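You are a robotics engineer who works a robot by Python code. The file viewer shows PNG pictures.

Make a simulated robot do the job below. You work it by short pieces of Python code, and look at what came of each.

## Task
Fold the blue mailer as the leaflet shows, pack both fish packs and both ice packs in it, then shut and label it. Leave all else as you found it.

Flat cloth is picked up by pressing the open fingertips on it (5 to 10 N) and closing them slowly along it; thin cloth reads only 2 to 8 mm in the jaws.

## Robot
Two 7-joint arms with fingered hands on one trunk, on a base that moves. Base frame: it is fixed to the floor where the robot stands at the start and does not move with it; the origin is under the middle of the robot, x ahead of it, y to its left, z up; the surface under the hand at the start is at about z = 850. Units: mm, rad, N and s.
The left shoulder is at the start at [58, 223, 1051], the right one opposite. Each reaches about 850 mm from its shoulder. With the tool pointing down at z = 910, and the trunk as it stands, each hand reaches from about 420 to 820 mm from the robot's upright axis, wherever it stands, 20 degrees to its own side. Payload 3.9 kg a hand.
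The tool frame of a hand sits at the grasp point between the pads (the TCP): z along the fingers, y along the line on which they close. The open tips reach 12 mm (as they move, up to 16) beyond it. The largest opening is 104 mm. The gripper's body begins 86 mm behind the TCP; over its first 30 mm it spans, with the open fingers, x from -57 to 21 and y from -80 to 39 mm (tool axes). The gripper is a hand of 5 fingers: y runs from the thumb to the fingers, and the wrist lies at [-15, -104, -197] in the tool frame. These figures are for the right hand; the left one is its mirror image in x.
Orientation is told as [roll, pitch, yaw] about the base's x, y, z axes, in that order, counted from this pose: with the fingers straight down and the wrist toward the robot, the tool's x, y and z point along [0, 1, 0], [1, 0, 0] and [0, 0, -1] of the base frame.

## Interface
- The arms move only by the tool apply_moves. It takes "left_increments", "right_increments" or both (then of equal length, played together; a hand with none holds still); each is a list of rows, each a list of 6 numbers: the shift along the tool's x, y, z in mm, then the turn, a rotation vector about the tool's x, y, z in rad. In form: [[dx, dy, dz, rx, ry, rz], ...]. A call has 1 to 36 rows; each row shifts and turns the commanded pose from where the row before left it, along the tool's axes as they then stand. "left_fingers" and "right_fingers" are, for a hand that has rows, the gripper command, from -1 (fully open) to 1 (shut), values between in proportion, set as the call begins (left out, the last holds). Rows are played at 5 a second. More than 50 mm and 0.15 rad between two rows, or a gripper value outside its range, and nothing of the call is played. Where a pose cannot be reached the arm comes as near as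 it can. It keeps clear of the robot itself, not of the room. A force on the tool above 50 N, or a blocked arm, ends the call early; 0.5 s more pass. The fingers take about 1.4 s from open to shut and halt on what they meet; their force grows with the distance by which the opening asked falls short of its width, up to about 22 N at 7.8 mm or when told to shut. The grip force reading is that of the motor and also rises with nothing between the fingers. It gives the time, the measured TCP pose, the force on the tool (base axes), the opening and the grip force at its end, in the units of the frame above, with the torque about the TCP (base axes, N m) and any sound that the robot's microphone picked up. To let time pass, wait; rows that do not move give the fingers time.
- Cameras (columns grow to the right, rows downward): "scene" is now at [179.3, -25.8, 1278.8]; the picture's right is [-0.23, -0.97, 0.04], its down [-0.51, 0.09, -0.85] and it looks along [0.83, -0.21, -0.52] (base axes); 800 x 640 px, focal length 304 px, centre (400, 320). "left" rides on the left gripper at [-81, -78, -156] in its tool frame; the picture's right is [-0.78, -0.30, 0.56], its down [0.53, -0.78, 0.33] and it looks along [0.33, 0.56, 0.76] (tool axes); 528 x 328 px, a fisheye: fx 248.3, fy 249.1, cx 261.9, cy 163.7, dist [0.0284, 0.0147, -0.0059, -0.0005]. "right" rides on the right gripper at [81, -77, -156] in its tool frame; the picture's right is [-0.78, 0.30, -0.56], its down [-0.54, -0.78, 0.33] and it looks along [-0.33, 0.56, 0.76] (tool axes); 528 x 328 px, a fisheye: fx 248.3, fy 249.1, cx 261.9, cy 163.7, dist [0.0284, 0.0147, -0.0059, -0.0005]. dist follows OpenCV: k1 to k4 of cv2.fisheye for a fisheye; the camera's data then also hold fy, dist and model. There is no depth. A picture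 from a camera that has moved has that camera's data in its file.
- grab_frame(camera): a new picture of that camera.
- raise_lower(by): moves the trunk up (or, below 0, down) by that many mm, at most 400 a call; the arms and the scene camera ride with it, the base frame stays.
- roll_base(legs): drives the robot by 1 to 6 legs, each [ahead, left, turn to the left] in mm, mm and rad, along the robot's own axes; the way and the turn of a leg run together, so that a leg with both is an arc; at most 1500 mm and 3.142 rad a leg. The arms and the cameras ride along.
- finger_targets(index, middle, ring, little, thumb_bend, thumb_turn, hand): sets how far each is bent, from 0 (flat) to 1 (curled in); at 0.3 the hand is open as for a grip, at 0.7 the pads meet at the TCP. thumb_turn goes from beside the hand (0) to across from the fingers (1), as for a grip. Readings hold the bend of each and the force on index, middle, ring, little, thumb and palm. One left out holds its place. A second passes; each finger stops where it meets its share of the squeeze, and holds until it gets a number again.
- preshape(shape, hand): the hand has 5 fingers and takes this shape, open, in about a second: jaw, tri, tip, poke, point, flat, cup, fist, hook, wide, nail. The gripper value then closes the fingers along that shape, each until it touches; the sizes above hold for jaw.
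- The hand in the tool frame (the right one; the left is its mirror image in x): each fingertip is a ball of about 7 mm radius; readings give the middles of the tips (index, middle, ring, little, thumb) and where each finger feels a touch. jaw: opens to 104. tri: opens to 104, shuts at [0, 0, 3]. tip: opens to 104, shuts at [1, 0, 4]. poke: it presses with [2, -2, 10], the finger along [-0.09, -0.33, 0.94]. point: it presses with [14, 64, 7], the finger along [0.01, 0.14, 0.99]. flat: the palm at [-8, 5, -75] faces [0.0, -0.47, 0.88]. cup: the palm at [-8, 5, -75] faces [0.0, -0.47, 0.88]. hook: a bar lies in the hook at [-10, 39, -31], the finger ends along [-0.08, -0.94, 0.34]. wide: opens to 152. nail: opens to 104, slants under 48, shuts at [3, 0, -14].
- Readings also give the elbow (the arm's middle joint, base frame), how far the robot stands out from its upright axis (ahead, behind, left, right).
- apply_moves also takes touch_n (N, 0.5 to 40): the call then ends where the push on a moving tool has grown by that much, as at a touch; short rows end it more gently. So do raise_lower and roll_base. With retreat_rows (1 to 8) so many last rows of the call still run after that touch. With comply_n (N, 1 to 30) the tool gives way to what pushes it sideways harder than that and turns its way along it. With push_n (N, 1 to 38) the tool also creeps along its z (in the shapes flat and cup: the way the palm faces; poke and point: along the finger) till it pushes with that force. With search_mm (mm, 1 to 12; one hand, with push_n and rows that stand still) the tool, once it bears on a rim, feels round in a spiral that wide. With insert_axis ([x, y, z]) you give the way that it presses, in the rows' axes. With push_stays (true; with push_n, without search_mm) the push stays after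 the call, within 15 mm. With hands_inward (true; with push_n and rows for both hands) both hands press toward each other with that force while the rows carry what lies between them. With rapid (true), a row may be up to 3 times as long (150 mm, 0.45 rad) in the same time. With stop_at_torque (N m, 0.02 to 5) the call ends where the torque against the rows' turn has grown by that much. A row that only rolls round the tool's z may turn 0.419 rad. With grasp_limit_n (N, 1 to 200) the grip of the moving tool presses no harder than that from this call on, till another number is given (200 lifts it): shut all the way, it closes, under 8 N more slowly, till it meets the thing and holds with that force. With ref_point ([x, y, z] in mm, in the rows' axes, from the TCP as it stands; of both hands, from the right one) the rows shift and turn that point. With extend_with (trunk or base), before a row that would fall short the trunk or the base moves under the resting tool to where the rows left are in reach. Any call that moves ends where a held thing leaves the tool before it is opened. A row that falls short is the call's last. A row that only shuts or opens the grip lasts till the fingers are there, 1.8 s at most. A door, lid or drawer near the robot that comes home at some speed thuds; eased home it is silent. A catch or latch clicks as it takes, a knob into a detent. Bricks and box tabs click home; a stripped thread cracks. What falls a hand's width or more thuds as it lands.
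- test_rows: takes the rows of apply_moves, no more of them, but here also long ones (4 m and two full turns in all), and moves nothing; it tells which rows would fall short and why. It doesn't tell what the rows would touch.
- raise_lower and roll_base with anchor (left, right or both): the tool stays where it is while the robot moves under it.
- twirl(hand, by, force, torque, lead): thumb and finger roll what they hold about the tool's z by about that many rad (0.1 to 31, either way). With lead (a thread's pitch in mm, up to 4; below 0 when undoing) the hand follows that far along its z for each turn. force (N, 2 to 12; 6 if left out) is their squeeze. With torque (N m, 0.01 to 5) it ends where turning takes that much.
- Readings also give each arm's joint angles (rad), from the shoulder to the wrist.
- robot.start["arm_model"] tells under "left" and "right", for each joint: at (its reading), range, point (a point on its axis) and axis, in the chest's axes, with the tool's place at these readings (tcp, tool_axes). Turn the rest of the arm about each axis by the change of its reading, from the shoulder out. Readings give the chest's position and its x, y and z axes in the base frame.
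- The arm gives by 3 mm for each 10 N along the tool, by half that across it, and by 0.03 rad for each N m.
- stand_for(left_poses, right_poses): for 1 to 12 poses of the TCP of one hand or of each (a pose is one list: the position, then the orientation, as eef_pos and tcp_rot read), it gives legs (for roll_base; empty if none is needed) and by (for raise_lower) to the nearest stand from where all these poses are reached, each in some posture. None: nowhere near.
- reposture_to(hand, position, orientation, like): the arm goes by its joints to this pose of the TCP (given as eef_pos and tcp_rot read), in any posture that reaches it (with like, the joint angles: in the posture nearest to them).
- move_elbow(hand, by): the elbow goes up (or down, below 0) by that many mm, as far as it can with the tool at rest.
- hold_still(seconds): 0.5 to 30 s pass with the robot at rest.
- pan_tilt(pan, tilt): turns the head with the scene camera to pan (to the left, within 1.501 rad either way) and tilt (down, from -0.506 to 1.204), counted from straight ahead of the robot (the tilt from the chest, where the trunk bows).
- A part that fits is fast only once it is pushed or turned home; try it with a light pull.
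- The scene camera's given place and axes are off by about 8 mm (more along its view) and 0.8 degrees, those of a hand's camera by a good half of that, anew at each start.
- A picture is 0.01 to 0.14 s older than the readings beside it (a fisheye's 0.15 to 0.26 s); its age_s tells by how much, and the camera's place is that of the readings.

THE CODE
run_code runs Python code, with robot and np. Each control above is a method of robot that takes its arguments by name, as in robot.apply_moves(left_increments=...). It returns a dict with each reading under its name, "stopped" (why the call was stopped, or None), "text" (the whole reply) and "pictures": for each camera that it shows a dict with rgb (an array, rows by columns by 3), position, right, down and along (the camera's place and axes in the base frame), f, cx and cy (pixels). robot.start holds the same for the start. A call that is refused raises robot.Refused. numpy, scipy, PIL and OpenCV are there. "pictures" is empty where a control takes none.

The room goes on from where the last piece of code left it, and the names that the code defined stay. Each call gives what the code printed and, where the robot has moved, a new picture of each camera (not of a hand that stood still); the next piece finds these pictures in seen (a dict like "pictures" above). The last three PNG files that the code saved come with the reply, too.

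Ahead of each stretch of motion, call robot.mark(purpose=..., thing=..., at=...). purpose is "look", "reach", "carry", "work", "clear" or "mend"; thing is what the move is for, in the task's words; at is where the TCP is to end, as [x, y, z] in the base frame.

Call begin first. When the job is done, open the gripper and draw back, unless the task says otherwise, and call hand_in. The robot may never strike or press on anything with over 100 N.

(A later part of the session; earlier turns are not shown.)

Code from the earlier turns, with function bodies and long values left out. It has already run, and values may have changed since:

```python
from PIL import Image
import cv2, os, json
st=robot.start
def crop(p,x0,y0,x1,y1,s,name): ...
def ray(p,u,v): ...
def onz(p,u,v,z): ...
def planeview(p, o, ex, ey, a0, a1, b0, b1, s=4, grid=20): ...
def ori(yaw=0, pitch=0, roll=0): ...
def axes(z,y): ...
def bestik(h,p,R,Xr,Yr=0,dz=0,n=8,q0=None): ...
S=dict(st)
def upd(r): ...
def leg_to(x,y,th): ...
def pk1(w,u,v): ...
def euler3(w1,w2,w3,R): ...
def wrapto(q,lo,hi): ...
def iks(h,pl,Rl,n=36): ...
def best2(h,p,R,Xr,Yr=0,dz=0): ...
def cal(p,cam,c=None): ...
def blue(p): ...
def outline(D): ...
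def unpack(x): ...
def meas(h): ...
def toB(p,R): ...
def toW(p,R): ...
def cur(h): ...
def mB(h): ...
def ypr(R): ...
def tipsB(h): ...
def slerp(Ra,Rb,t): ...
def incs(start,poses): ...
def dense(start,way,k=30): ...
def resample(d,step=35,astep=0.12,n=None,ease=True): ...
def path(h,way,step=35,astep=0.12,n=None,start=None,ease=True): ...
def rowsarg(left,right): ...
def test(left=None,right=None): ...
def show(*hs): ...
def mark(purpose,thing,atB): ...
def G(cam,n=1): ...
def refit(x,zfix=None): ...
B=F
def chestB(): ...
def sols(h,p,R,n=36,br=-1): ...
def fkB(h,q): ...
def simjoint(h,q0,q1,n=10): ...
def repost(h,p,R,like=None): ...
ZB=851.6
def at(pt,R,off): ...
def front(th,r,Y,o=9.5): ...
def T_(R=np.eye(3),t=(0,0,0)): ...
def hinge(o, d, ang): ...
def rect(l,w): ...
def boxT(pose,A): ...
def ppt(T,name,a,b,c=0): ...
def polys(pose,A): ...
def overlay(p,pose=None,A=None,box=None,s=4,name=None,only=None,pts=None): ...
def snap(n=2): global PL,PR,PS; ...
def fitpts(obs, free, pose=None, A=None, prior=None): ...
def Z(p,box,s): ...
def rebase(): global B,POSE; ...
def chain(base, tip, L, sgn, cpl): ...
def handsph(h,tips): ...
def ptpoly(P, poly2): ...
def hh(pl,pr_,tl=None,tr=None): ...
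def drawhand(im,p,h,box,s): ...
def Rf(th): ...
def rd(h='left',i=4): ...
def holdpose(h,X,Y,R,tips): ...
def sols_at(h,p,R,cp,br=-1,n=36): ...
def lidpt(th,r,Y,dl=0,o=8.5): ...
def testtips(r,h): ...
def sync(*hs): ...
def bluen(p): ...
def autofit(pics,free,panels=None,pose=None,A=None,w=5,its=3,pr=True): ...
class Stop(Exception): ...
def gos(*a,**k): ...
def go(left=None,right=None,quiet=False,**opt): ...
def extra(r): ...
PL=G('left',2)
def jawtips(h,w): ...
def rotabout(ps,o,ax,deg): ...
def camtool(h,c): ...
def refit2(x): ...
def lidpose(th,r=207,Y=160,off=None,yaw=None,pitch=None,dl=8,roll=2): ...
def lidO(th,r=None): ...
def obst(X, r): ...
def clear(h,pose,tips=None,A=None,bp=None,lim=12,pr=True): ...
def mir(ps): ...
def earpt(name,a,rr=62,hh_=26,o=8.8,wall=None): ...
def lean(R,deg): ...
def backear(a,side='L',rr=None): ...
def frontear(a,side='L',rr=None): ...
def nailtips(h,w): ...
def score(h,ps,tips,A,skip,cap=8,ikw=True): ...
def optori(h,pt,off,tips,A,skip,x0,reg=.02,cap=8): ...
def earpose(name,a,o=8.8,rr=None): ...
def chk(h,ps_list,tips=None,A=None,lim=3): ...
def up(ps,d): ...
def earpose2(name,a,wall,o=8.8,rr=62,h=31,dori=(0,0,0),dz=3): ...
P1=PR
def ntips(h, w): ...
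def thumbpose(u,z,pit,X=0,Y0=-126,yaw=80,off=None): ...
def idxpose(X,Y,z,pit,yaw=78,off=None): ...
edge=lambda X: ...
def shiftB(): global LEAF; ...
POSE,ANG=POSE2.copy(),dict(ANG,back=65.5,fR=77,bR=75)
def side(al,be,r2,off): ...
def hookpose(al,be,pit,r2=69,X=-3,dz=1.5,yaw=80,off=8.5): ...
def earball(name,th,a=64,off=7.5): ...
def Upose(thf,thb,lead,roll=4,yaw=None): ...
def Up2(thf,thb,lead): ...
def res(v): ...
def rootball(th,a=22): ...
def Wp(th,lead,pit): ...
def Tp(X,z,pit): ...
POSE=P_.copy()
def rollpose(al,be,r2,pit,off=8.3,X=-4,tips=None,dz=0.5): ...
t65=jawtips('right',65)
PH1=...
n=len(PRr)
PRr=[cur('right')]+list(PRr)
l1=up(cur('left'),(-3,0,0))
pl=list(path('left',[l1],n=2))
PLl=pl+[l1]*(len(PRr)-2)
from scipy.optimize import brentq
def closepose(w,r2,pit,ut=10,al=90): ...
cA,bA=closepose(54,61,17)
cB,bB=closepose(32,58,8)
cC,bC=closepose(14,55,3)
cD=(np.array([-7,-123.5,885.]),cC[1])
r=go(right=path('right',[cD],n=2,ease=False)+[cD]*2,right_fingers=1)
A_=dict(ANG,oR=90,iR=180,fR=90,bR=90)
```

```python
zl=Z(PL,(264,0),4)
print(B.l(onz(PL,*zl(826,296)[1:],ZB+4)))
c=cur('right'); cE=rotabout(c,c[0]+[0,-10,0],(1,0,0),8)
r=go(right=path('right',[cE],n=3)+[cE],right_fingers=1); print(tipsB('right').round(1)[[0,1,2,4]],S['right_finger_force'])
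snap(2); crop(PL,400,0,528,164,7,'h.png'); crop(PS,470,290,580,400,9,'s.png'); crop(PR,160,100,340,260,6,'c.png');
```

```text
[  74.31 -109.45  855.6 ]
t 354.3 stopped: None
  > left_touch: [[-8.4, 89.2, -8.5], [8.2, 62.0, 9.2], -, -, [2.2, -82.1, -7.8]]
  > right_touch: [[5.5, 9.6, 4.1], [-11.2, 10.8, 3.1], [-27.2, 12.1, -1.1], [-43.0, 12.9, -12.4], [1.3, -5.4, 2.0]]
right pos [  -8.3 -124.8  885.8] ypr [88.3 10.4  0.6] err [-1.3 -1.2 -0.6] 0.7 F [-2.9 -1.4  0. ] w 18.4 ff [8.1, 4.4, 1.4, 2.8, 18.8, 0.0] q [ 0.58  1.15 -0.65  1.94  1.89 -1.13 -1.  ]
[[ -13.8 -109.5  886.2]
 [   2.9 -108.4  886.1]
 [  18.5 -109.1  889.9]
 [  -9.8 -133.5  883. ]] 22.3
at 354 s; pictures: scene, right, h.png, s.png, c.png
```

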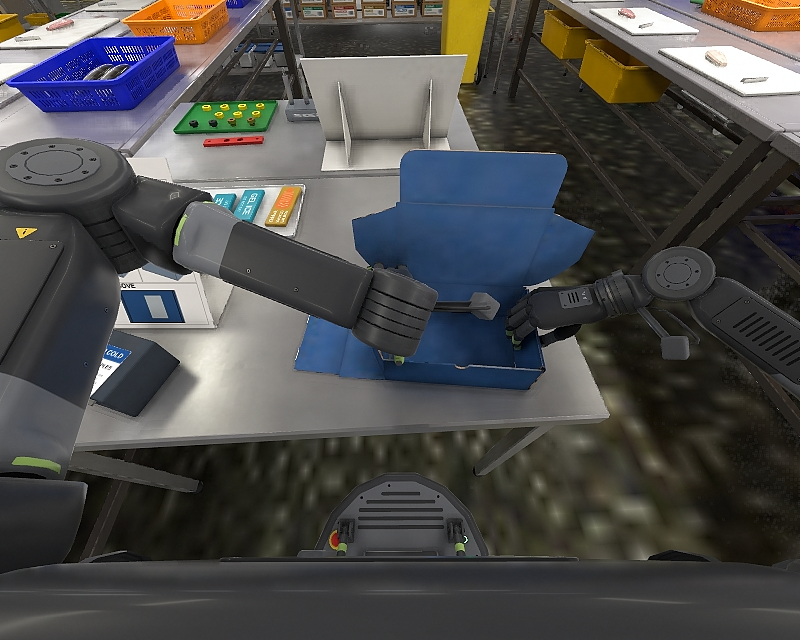

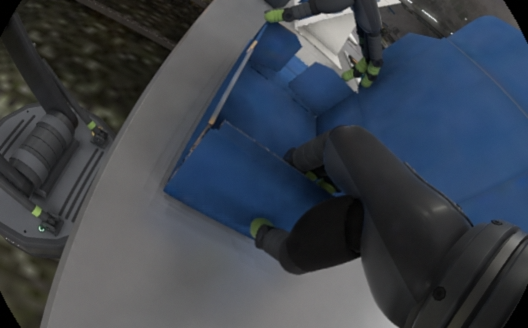

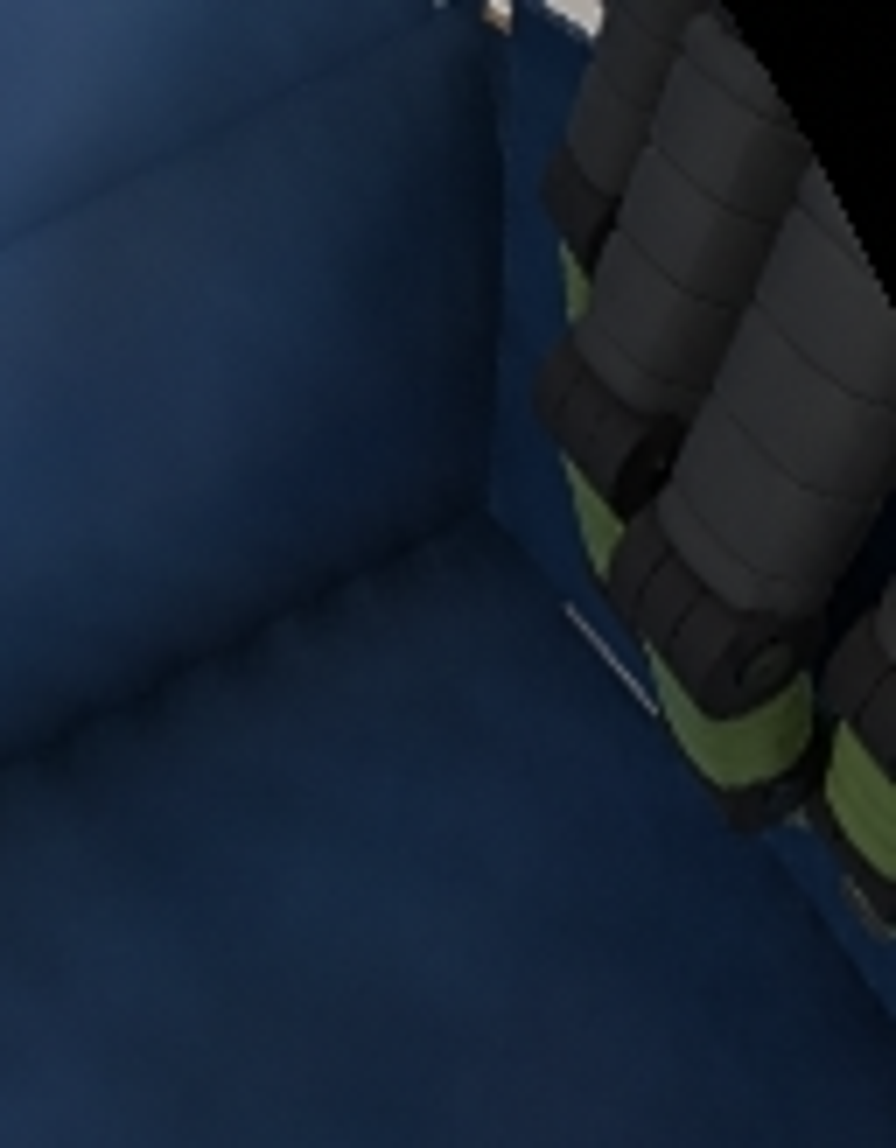

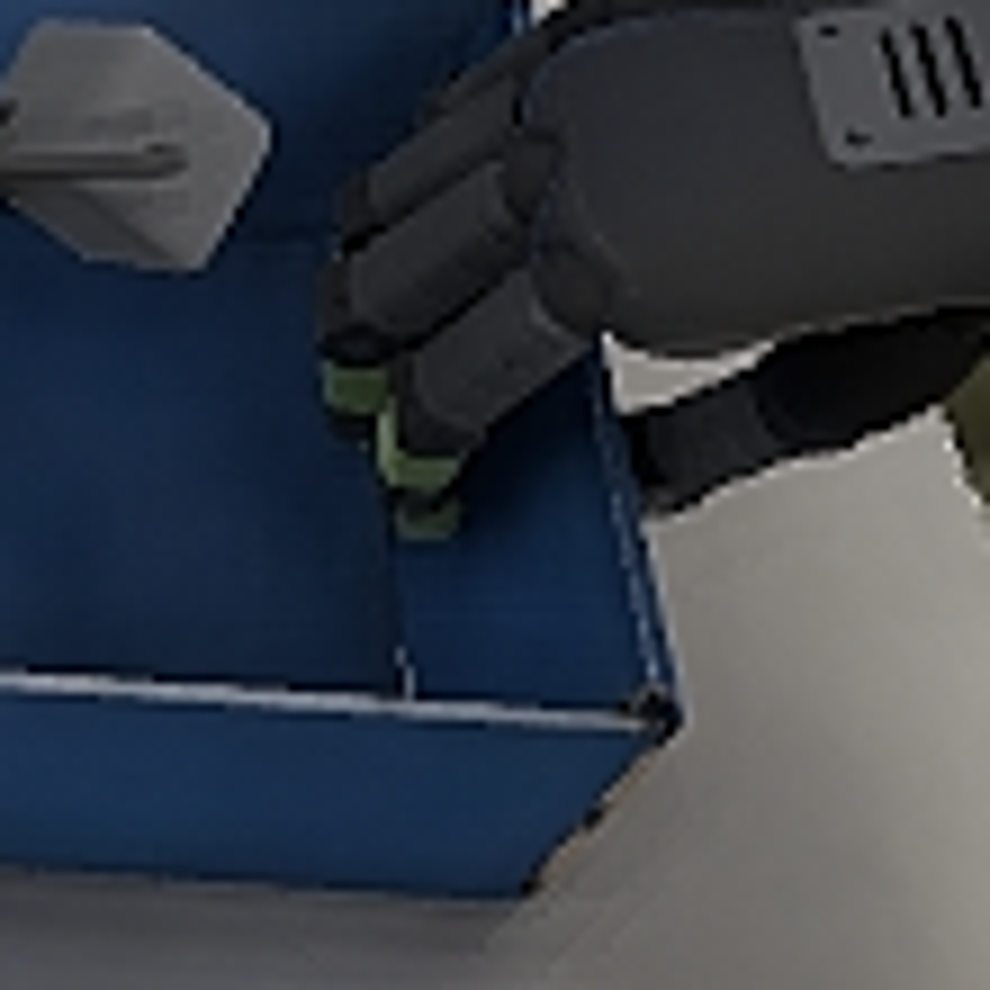

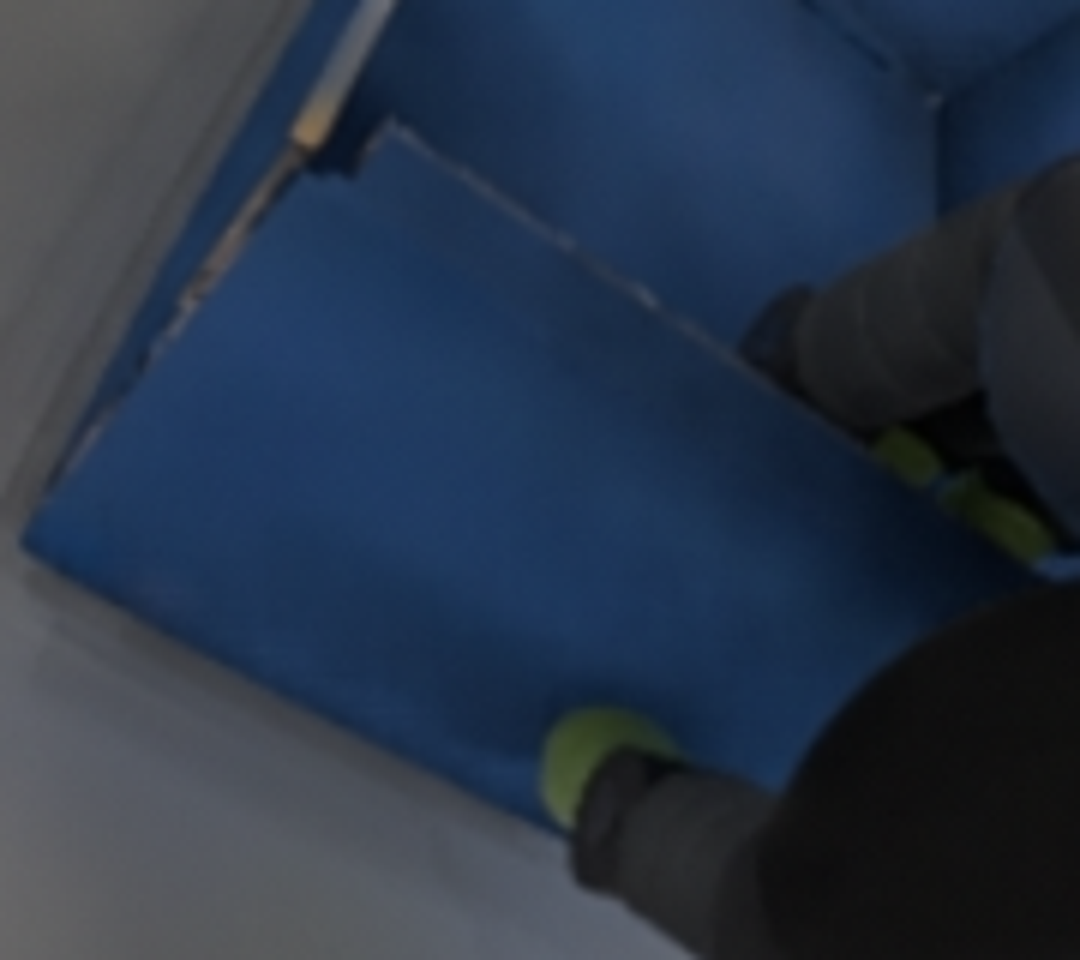

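```python
snap(4)
def onplane(p,u,v,n,d):
    o=B.l(np.array(p['position'])); r=ray(p,u,v)@B.R; n=np.array(n,float); return o+r*(d-o@n)/(r@n)
def gam(p,x0,y0,x1,y1,s,g=.6,gain=1.0):
    im=cv2.resize(np.ascontiguousarray(p['rgb'][y0:y1,x0:x1]),None,fx=s,fy=s,interpolation=cv2.INTER_CUBIC).astype(float)/255
    return (np.clip(im*gain,0,1)**g*255).astype(np.uint8)
zl=Z(PL,(400,0),7); zr=Z(PR,(160,100),6)
print('inner bottom back',onplane(*zl(490,515),(1,0,0),75).round(1),'tab',onplane(*zl(567,605),(1,0,0),55).round(1),onplane(*zl(658,715),(1,0,0),29).round(1),'inner top back',onplane(*zl(515,20),(1,0,0),75).round(1))
for nm,uv,X in (('spine inner',(392,122),-75),('spine outer',(356,176),-76),('outer top',(305,175),-80),('outer bottom',(24,540),-80),('front top',(303,140),-82)): print(nm,onplane(*zr(*uv),(1,0,0),X).round(1))
Image.fromarray(gam(PL,430,0,528,130,10,.55,1.6)).save('h.png'); Image.fromarray(gam(PR,195,105,275,165,16,.6,1.3)).save('c.png'); Image.fromarray(gam(PS,500,335,560,395,18,.6,1.3)).save('s.png')
for p in (PL,PR,PS): print(B.l(np.array(p['position'])).round())
```

```text
inner bottom back [  75.  -109.3  855.7] tab [  55.  -108.2  856.6] [  29.  -103.1  865.3] inner top back [  75.  -117.   936.7]
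spine inner [ -75.  -113.9  936.4]
spine outer [ -76.  -123.3  936.8]
outer top [ -80.  -125.8  935.9]
outer bottom [ -80.  -125.5  854.5]
front top [ -82.  -125.4  938.9]
[ -78.   12. 1073.]
[ -94. -220. 1026.]
[-301.   77. 1360.]
at 354 s; pictures: h.png, c.png, s.png
```

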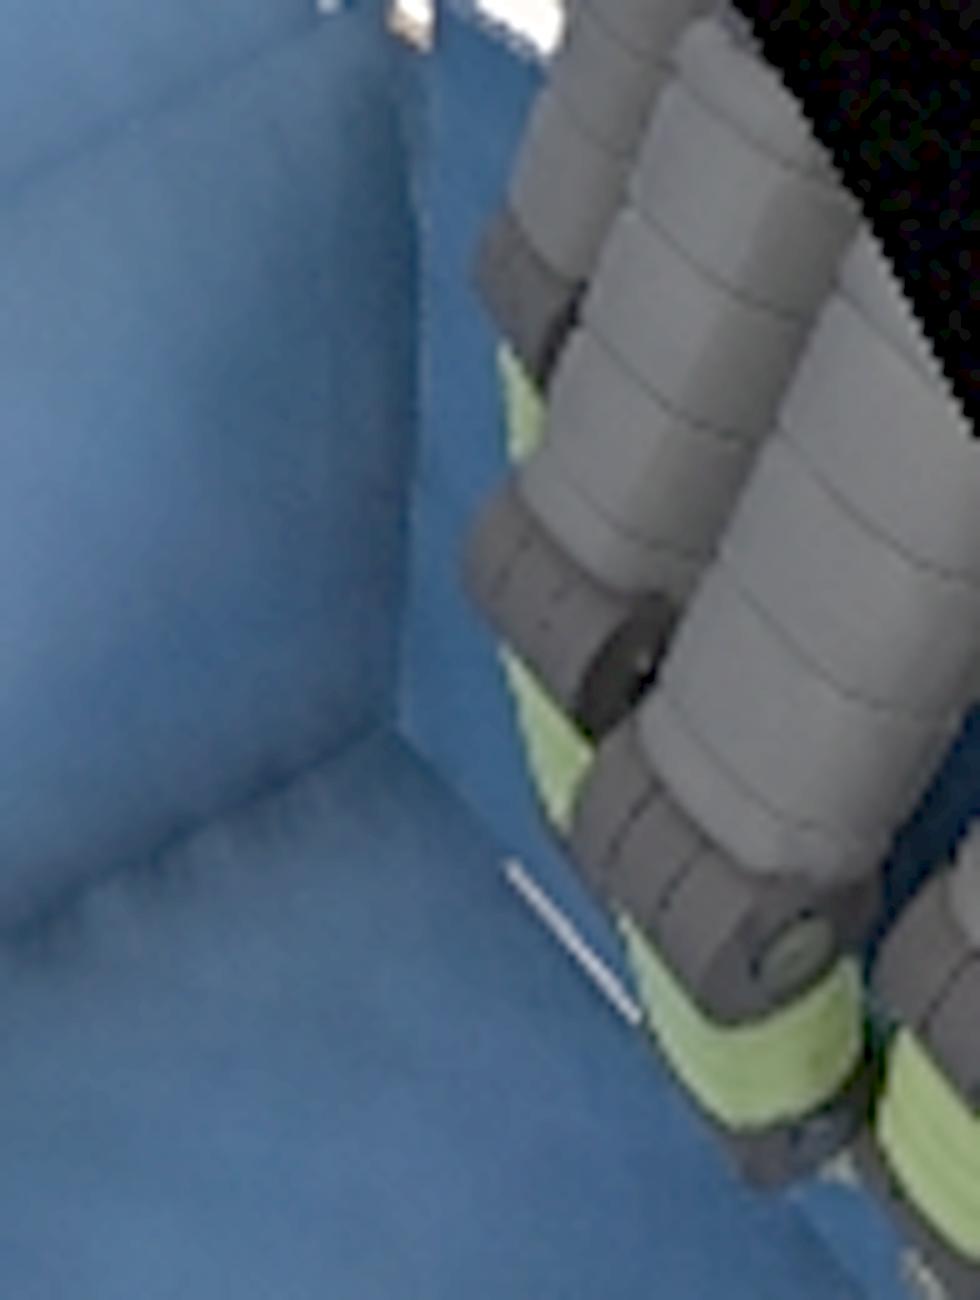

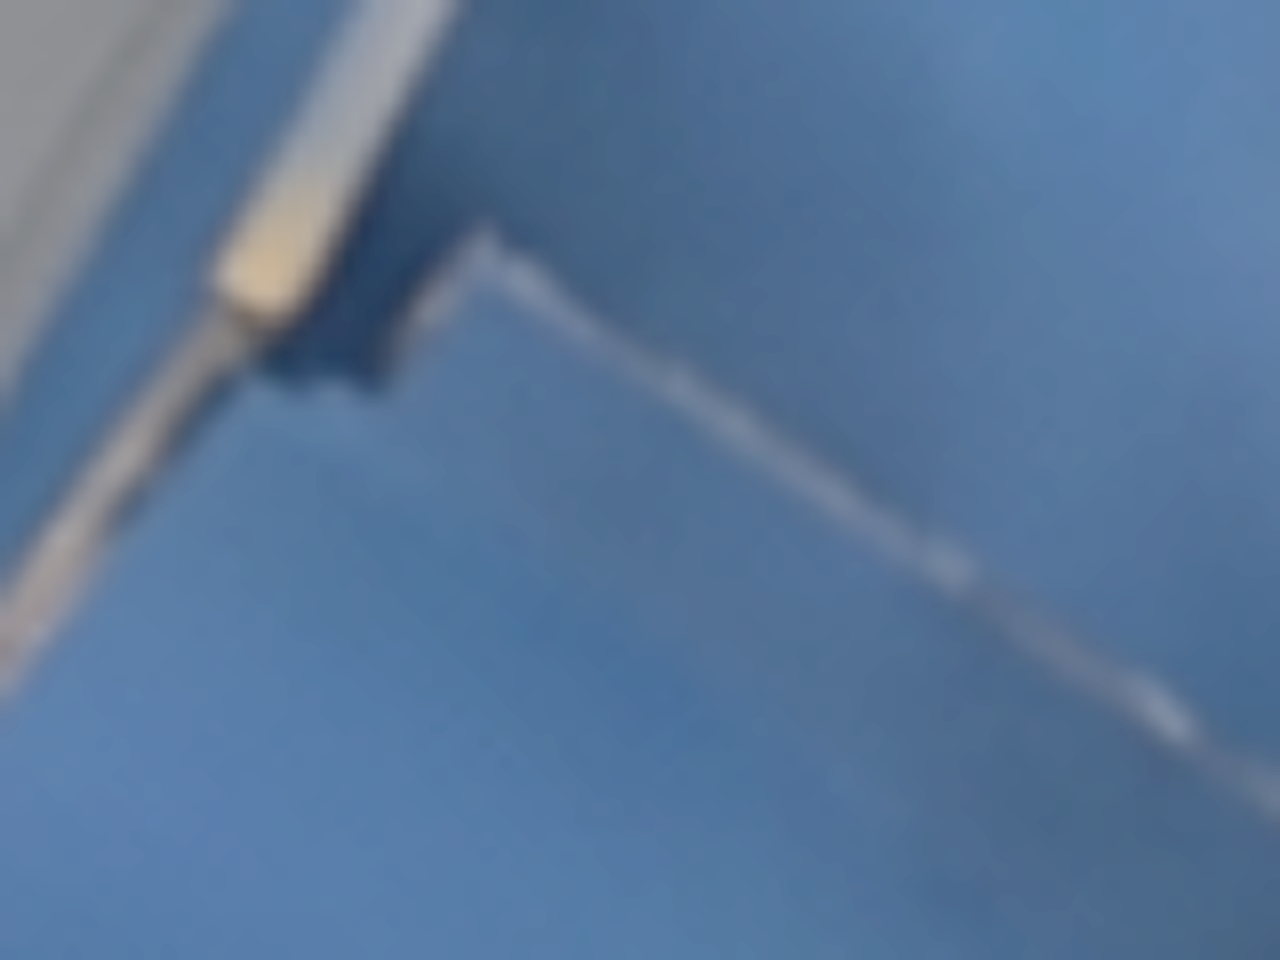

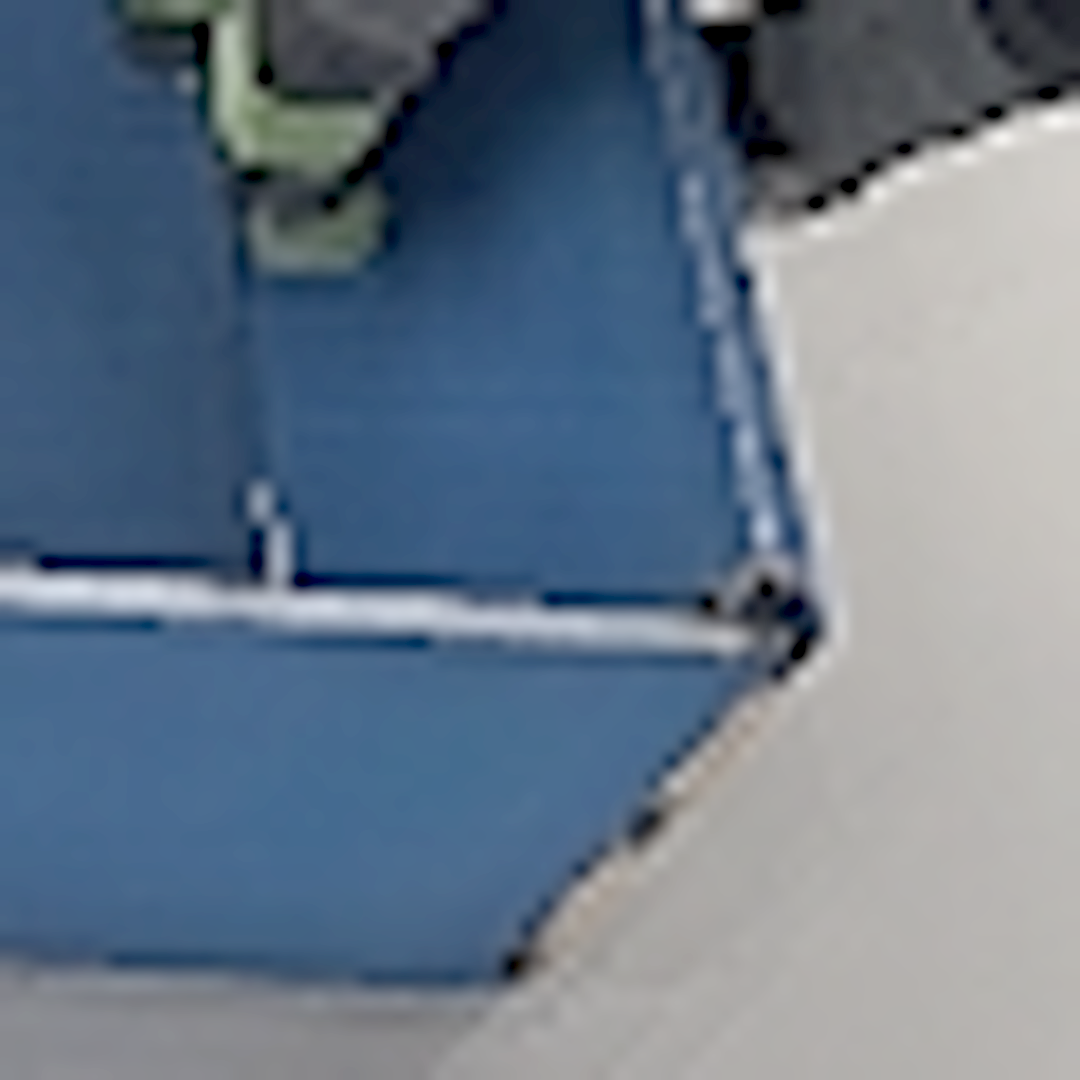

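```python
c=cur('right'); cF=up(rotabout(c,c[0]+[0,-8,0],(1,0,0),-16),(0,0,-6))
r=go(right=path('right',[cF],n=6)+[cF],right_fingers=1); print(tipsB('right').round(1)[[0,1,2,4]],S['right_finger_force'])
snap(3); Image.fromarray(gam(PL,430,0,528,130,8,.55,1.6)).save('h.png'); Image.fromarray(gam(PR,160,100,340,260,6,.7,1.3)).save('c.png'); Image.fromarray(gam(PS,480,315,570,395,12,.6,1.3)).save('s.png')
```

```text
t 356.0 stopped: None
  > left_touch: [[-10.2, 89.2, -8.9], [8.3, 62.9, 9.6], -, -, [2.6, -82.3, -8.2]]
  > right_touch: [[6.3, 6.3, 2.9], [-10.5, 6.7, 2.6], -, -, [0.2, -3.6, 1.0]]
right pos [  -6.3 -123.9  883.6] ypr [88.  -4.9 -0.6] err [0.7 0.  5.4] 0.4 F [-2.4 -3.4  9.1] w 15.1 ff [8.6, 4.0, 0.0, 0.1, 15.8, 0.0] q [ 0.75  1.08 -0.76  2.01  1.59 -1.3  -0.72]
[[ -11.6 -113.2  879. ]
 [   5.4 -112.3  881.7]
 [  20.9 -110.8  883.5]
 [  -6.8 -133.4  882.6]] 22.2
at 356 s; pictures: scene, right, h.png, c.png, s.png
```

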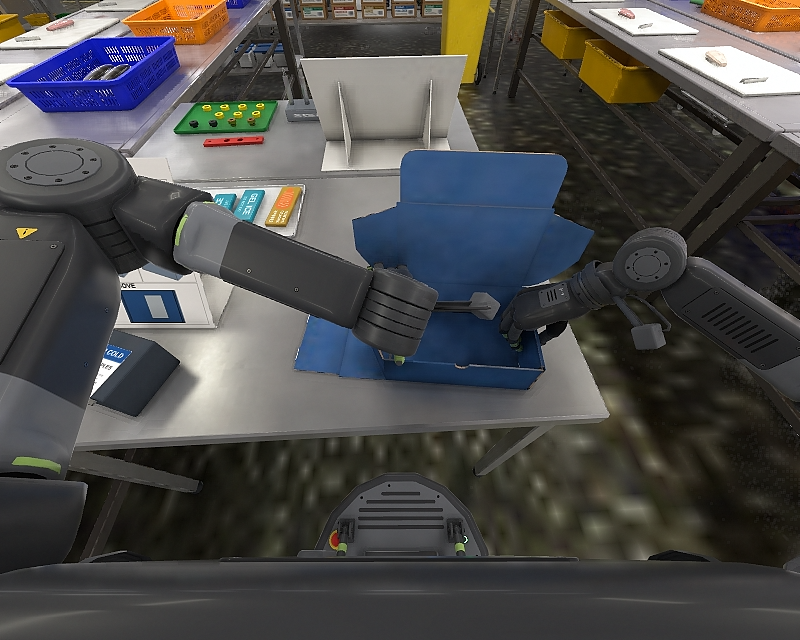

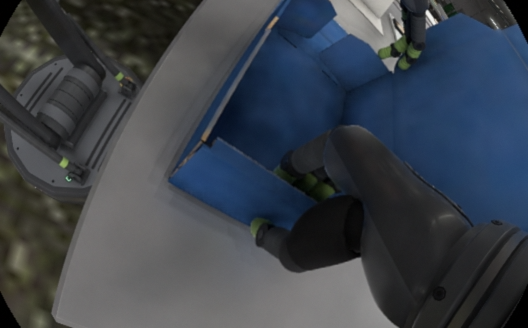

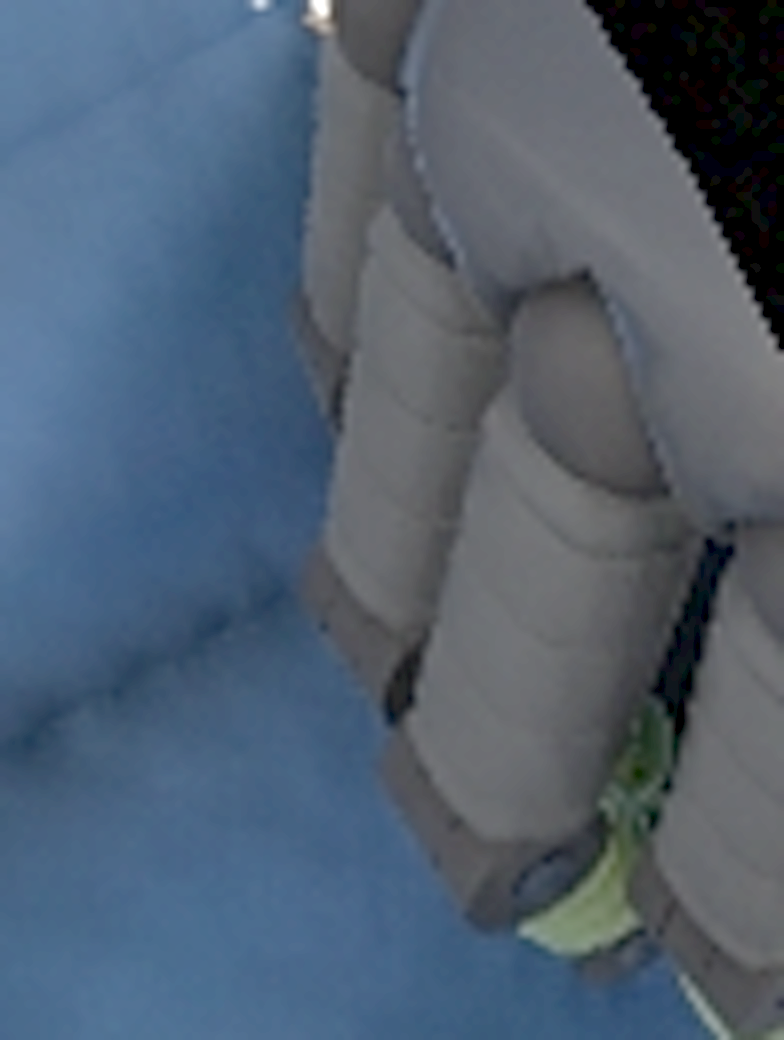

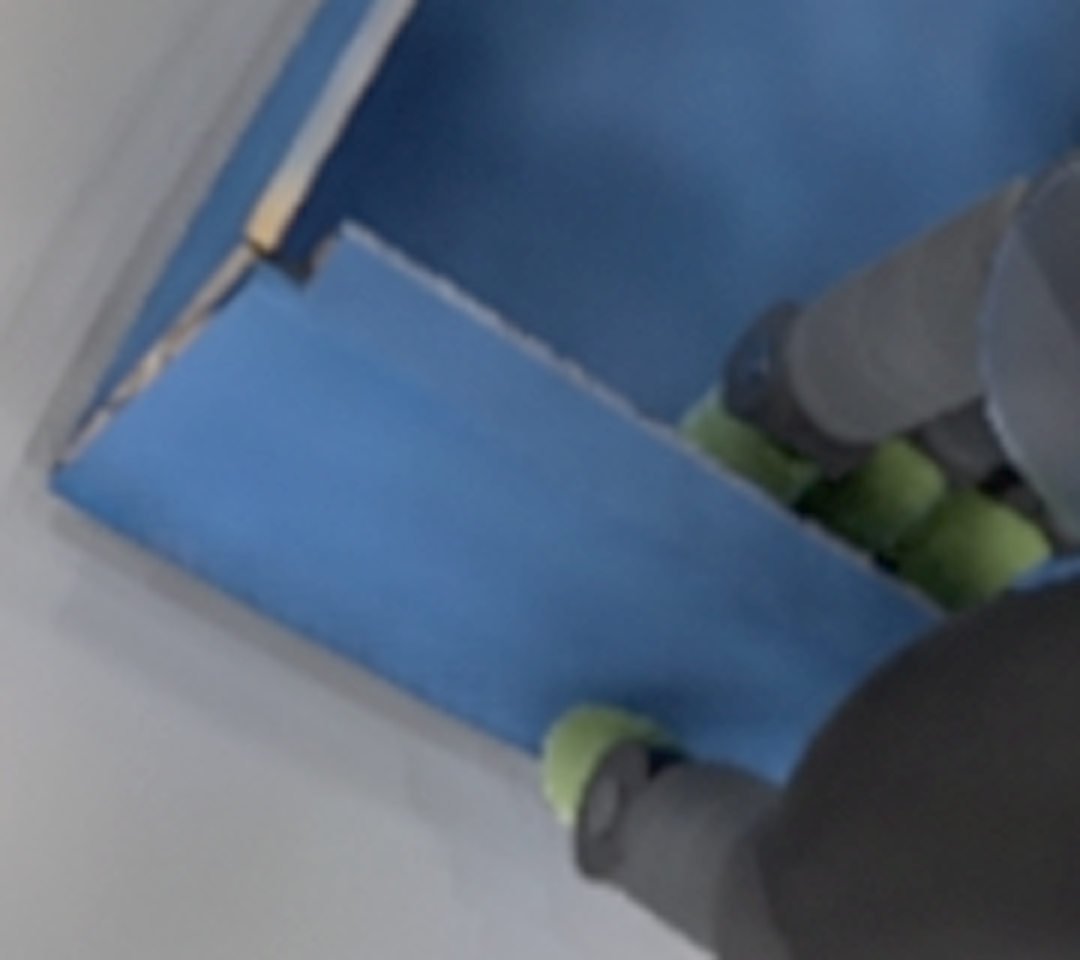

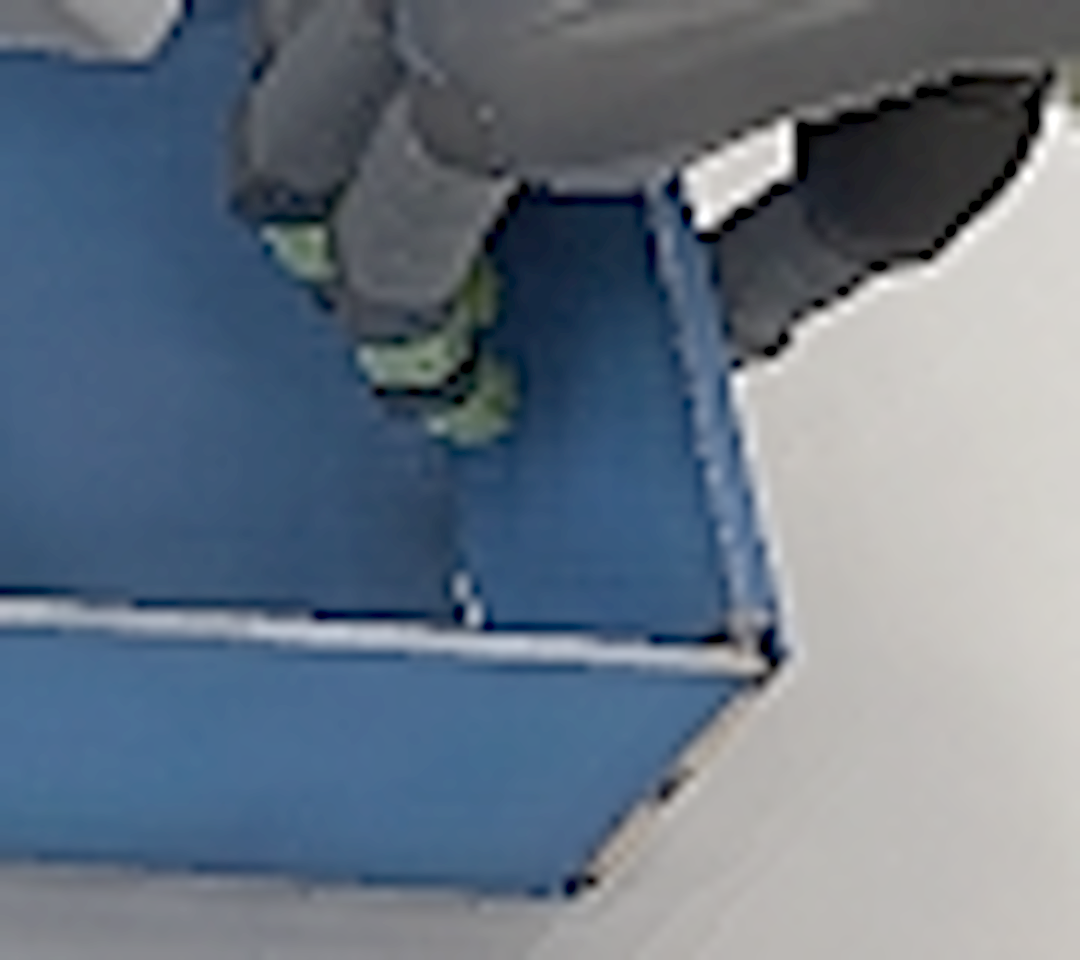

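```python
print([l for l in r['text'].split('\n') if not l.startswith(('left','right'))]); print(list(st)[:60] if hasattr(st,'__iter__') else st)
```

```text
['clock: 356.0', 'trunk travel left (down, up): [-279.0, 112.0]', 'robot x, y, heading: [255.6, -120.5, -0.353]', 'stands out: [485.0, 379.0, 358.0, 585.0]', 'chest position: [240.1, -120.2, 1166.3]', 'chest axes: [[0.9367, -0.3473, -0.0436], [0.3477, 0.9376, 0.0018], [0.0403, -0.0169, 0.999]]', 'head pan, tilt: [0.0, 0.918]']
['stopped', 'text', 'clock', 'left_eef_pos', 'left_tcp_rot', 'left_wrist_force', 'left_wrist_torque', 'left_gripper_width', 'left_finger_force', 'left_shape', 'left_bend', 'left_finger forces', 'left_fingertips', 'left_joint angles', 'left_elbow', 'right_eef_pos', 'right_tcp_rot', 'right_wrist_force', 'right_wrist_torque', 'right_gripper_width', 'right_finger_force', 'right_shape', 'right_bend', 'right_finger forces', 'right_fingertips', 'right_joint angles', 'right_elbow', 'trunk travel left (down, up)', 'robot x, y, heading', 'stands out', 'chest position', 'chest axes', 'head pan, tilt', 'pictures', 'arm_model']
at 356 s; pictures: none, as the robot has not moved
```

```python
c=cur('right'); cG=up(rotabout(c,c[0]+[0,-8,0],(1,0,0),-4),(0,-1,-9))
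r=go(right=path('right',[cG],n=5)+[cG],right_fingers=1); print(tipsB('right').round(1)[[0,1,2,4]],S['right_finger_force'])
snap(3); Image.fromarray(gam(PR,160,100,340,260,6,.7,1.3)).save('c.png'); Image.fromarray(gam(PS,480,315,570,395,12,.6,1.3)).save('s.png')
```

```text
t 357.3 stopped: None
  > left_touch: [-, [8.6, 64.9, 9.1], -, -, [1.9, -81.8, -7.9]]
  > right_touch: [[5.6, 5.3, 2.9], [-10.8, 5.5, 2.4], [-26.9, 6.1, -0.4], -, [0.3, -4.2, -0.6]]
right pos [  -6.9 -124.3  880.2] ypr [87.9 -8.7 -0.9] err [ 0.1  0.7 11.6] 0.7 F [-4.7 -3.3 25. ] w 13.4 ff [12.1, 5.3, 0.6, 0.0, 21.1, 0.0] q [ 0.79  1.04 -0.8   2.02  1.53 -1.35 -0.68]
[[ -12.8 -115.4  877.1]
 [   4.7 -114.4  876.2]
 [  20.8 -113.3  879.4]
 [  -8.  -132.8  880.8]] 22.1
at 357 s; pictures: scene, right, c.png, s.png
```

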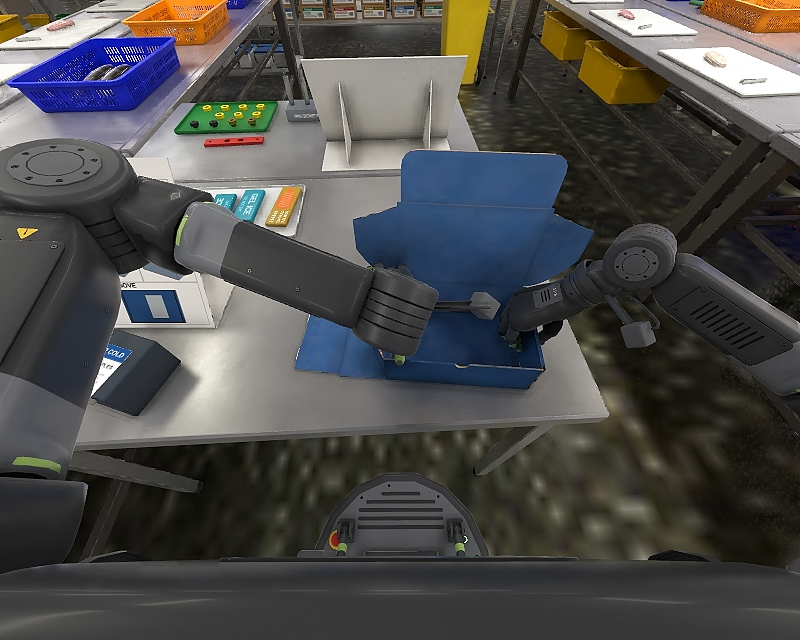

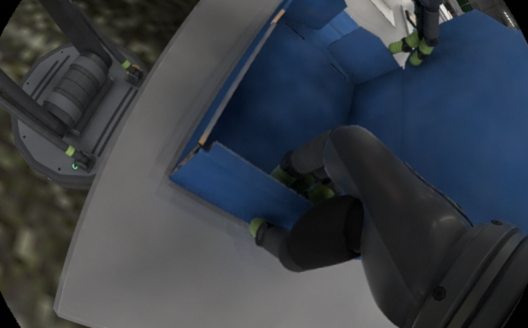

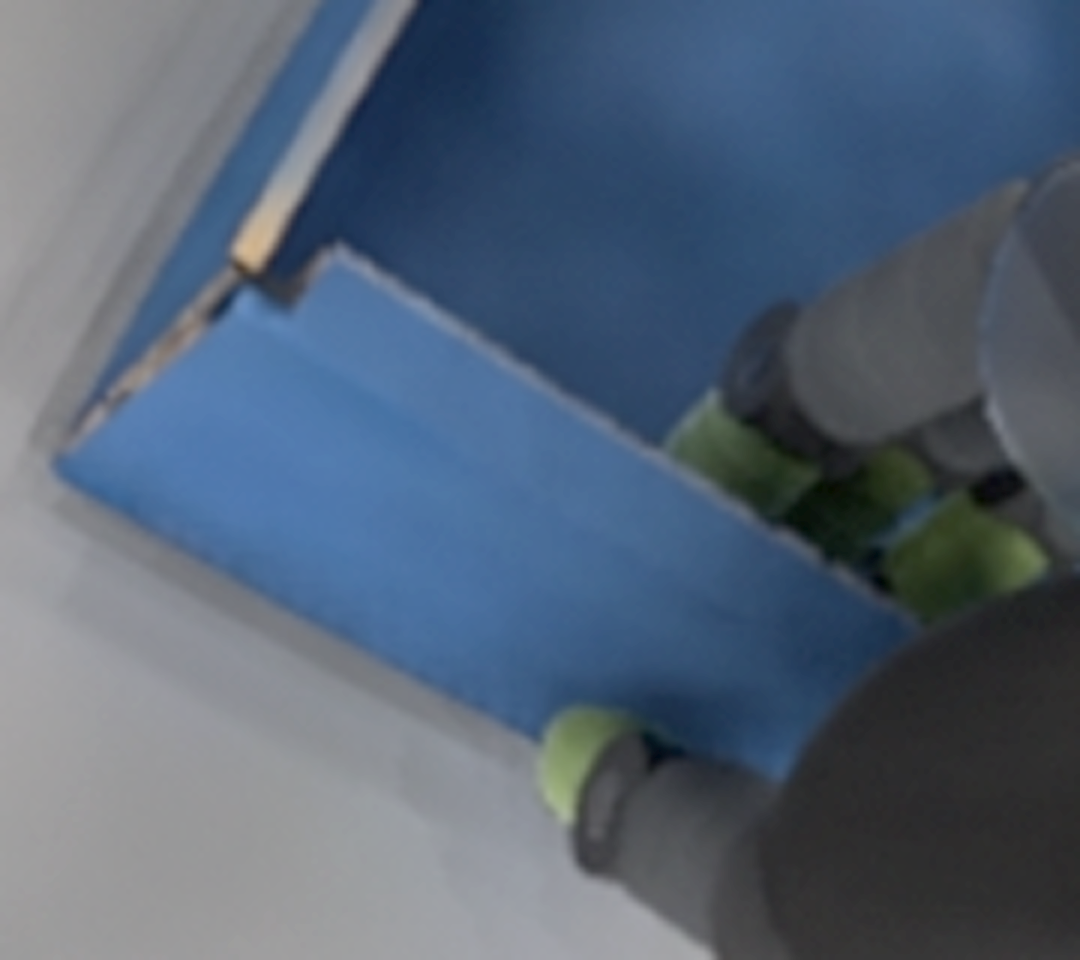

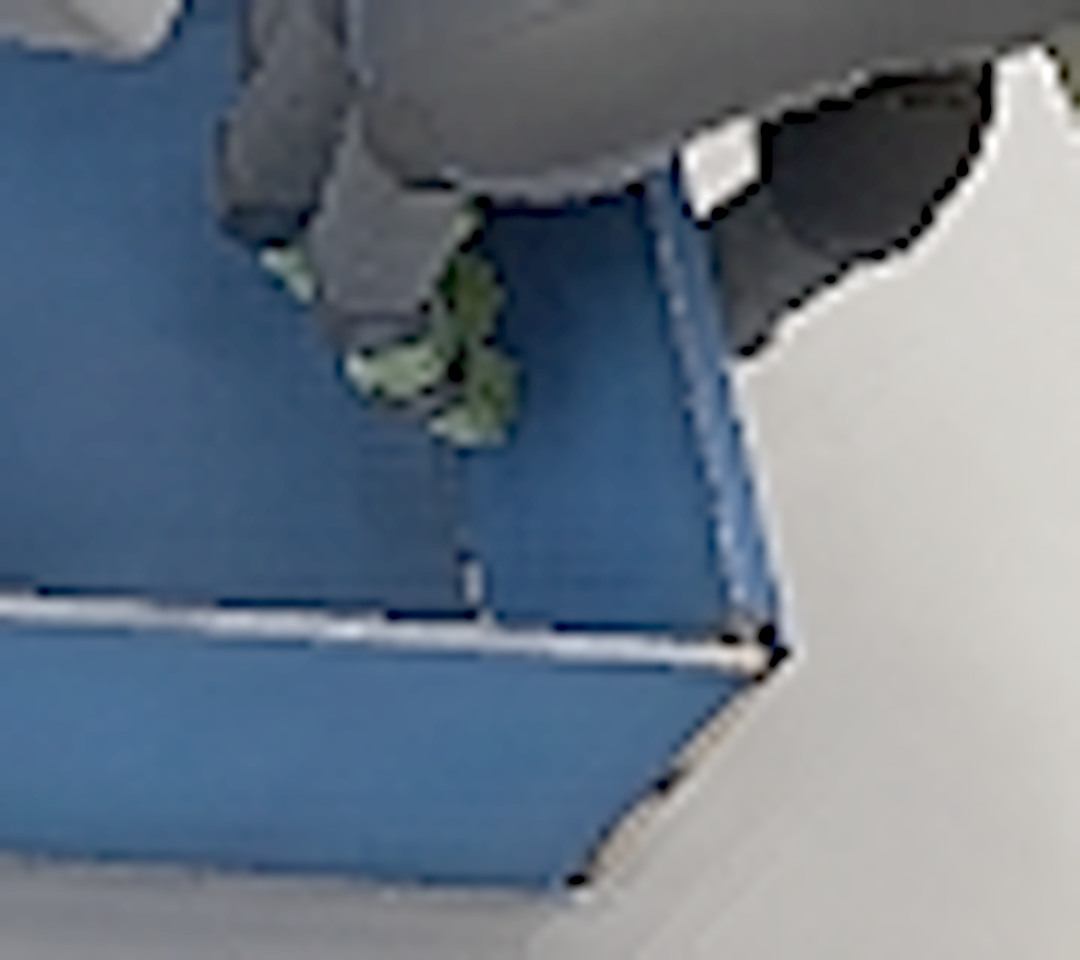

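```python
snap(6)
P_,A3=autofit([PS,PL,PR],['x','y','yaw','back'],panels=['iL','oL','lid','tuck','dL','dR'],A=dict(ANG,oR=90,iR=180),w=5)
zs=Z(PS,(480,315),12)
for uv in ((467,562),(480,615)): print(B.l(onz(*zs(*uv),ZB+1)).round(1))
A_=dict(A3,oR=90,iR=180,fR=90,bR=90)
im=overlay(PS,P_,A_,(490,330,560,395),16,pts=[(-29,-121,ZB),(-55,-121,ZB),(-29,-112,ZB)],only=['base']); Image.fromarray((255*(im/255)**.6).astype(np.uint8)).save('s.png')
# the slots and tabs as seen earlier, flat
for k in ('cL0','cL1','cL2','R0','P1'):
    p=globals().get(k); print(k,None if p is None else np.round(p['position']))
crop(P1,200,240,380,328,7,'c.png'); zr=Z(PR,(160,100),6)
for nm,uv,X in (('spine inner',(338,245),-76),('spine outer',(292,310),-76),('outer top',(243,290),-80),('outer bottom',(55,462),-80),('front top',(243,265),-81)): print(nm,onplane(*zr(*uv),(1,0,0),X).round(1))
```

```text
autofit 66 med 0.4 {'x': -1.3, 'y': 1.6, 'yaw': -0.4, 'back': 86.2}
[ -26.1 -118.9  852.6]
[ -35.1 -119.6  852.6]
cL0 [ 471.  -53. 1192.]
cL1 [ 531. -294. 1191.]
cL2 [ 533. -293. 1292.]
R0 [ 384. -309. 1202.]
P1 [ 293. -469. 1014.]
spine inner [ -76.  -123.3  948.9]
spine outer [ -76.  -127.8  944.9]
outer top [ -80.  -128.9  945.8]
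outer bottom [ -80.  -130.7  875.8]
front top [ -81.  -127.7  946.7]
at 357 s; pictures: s.png, c.png
```

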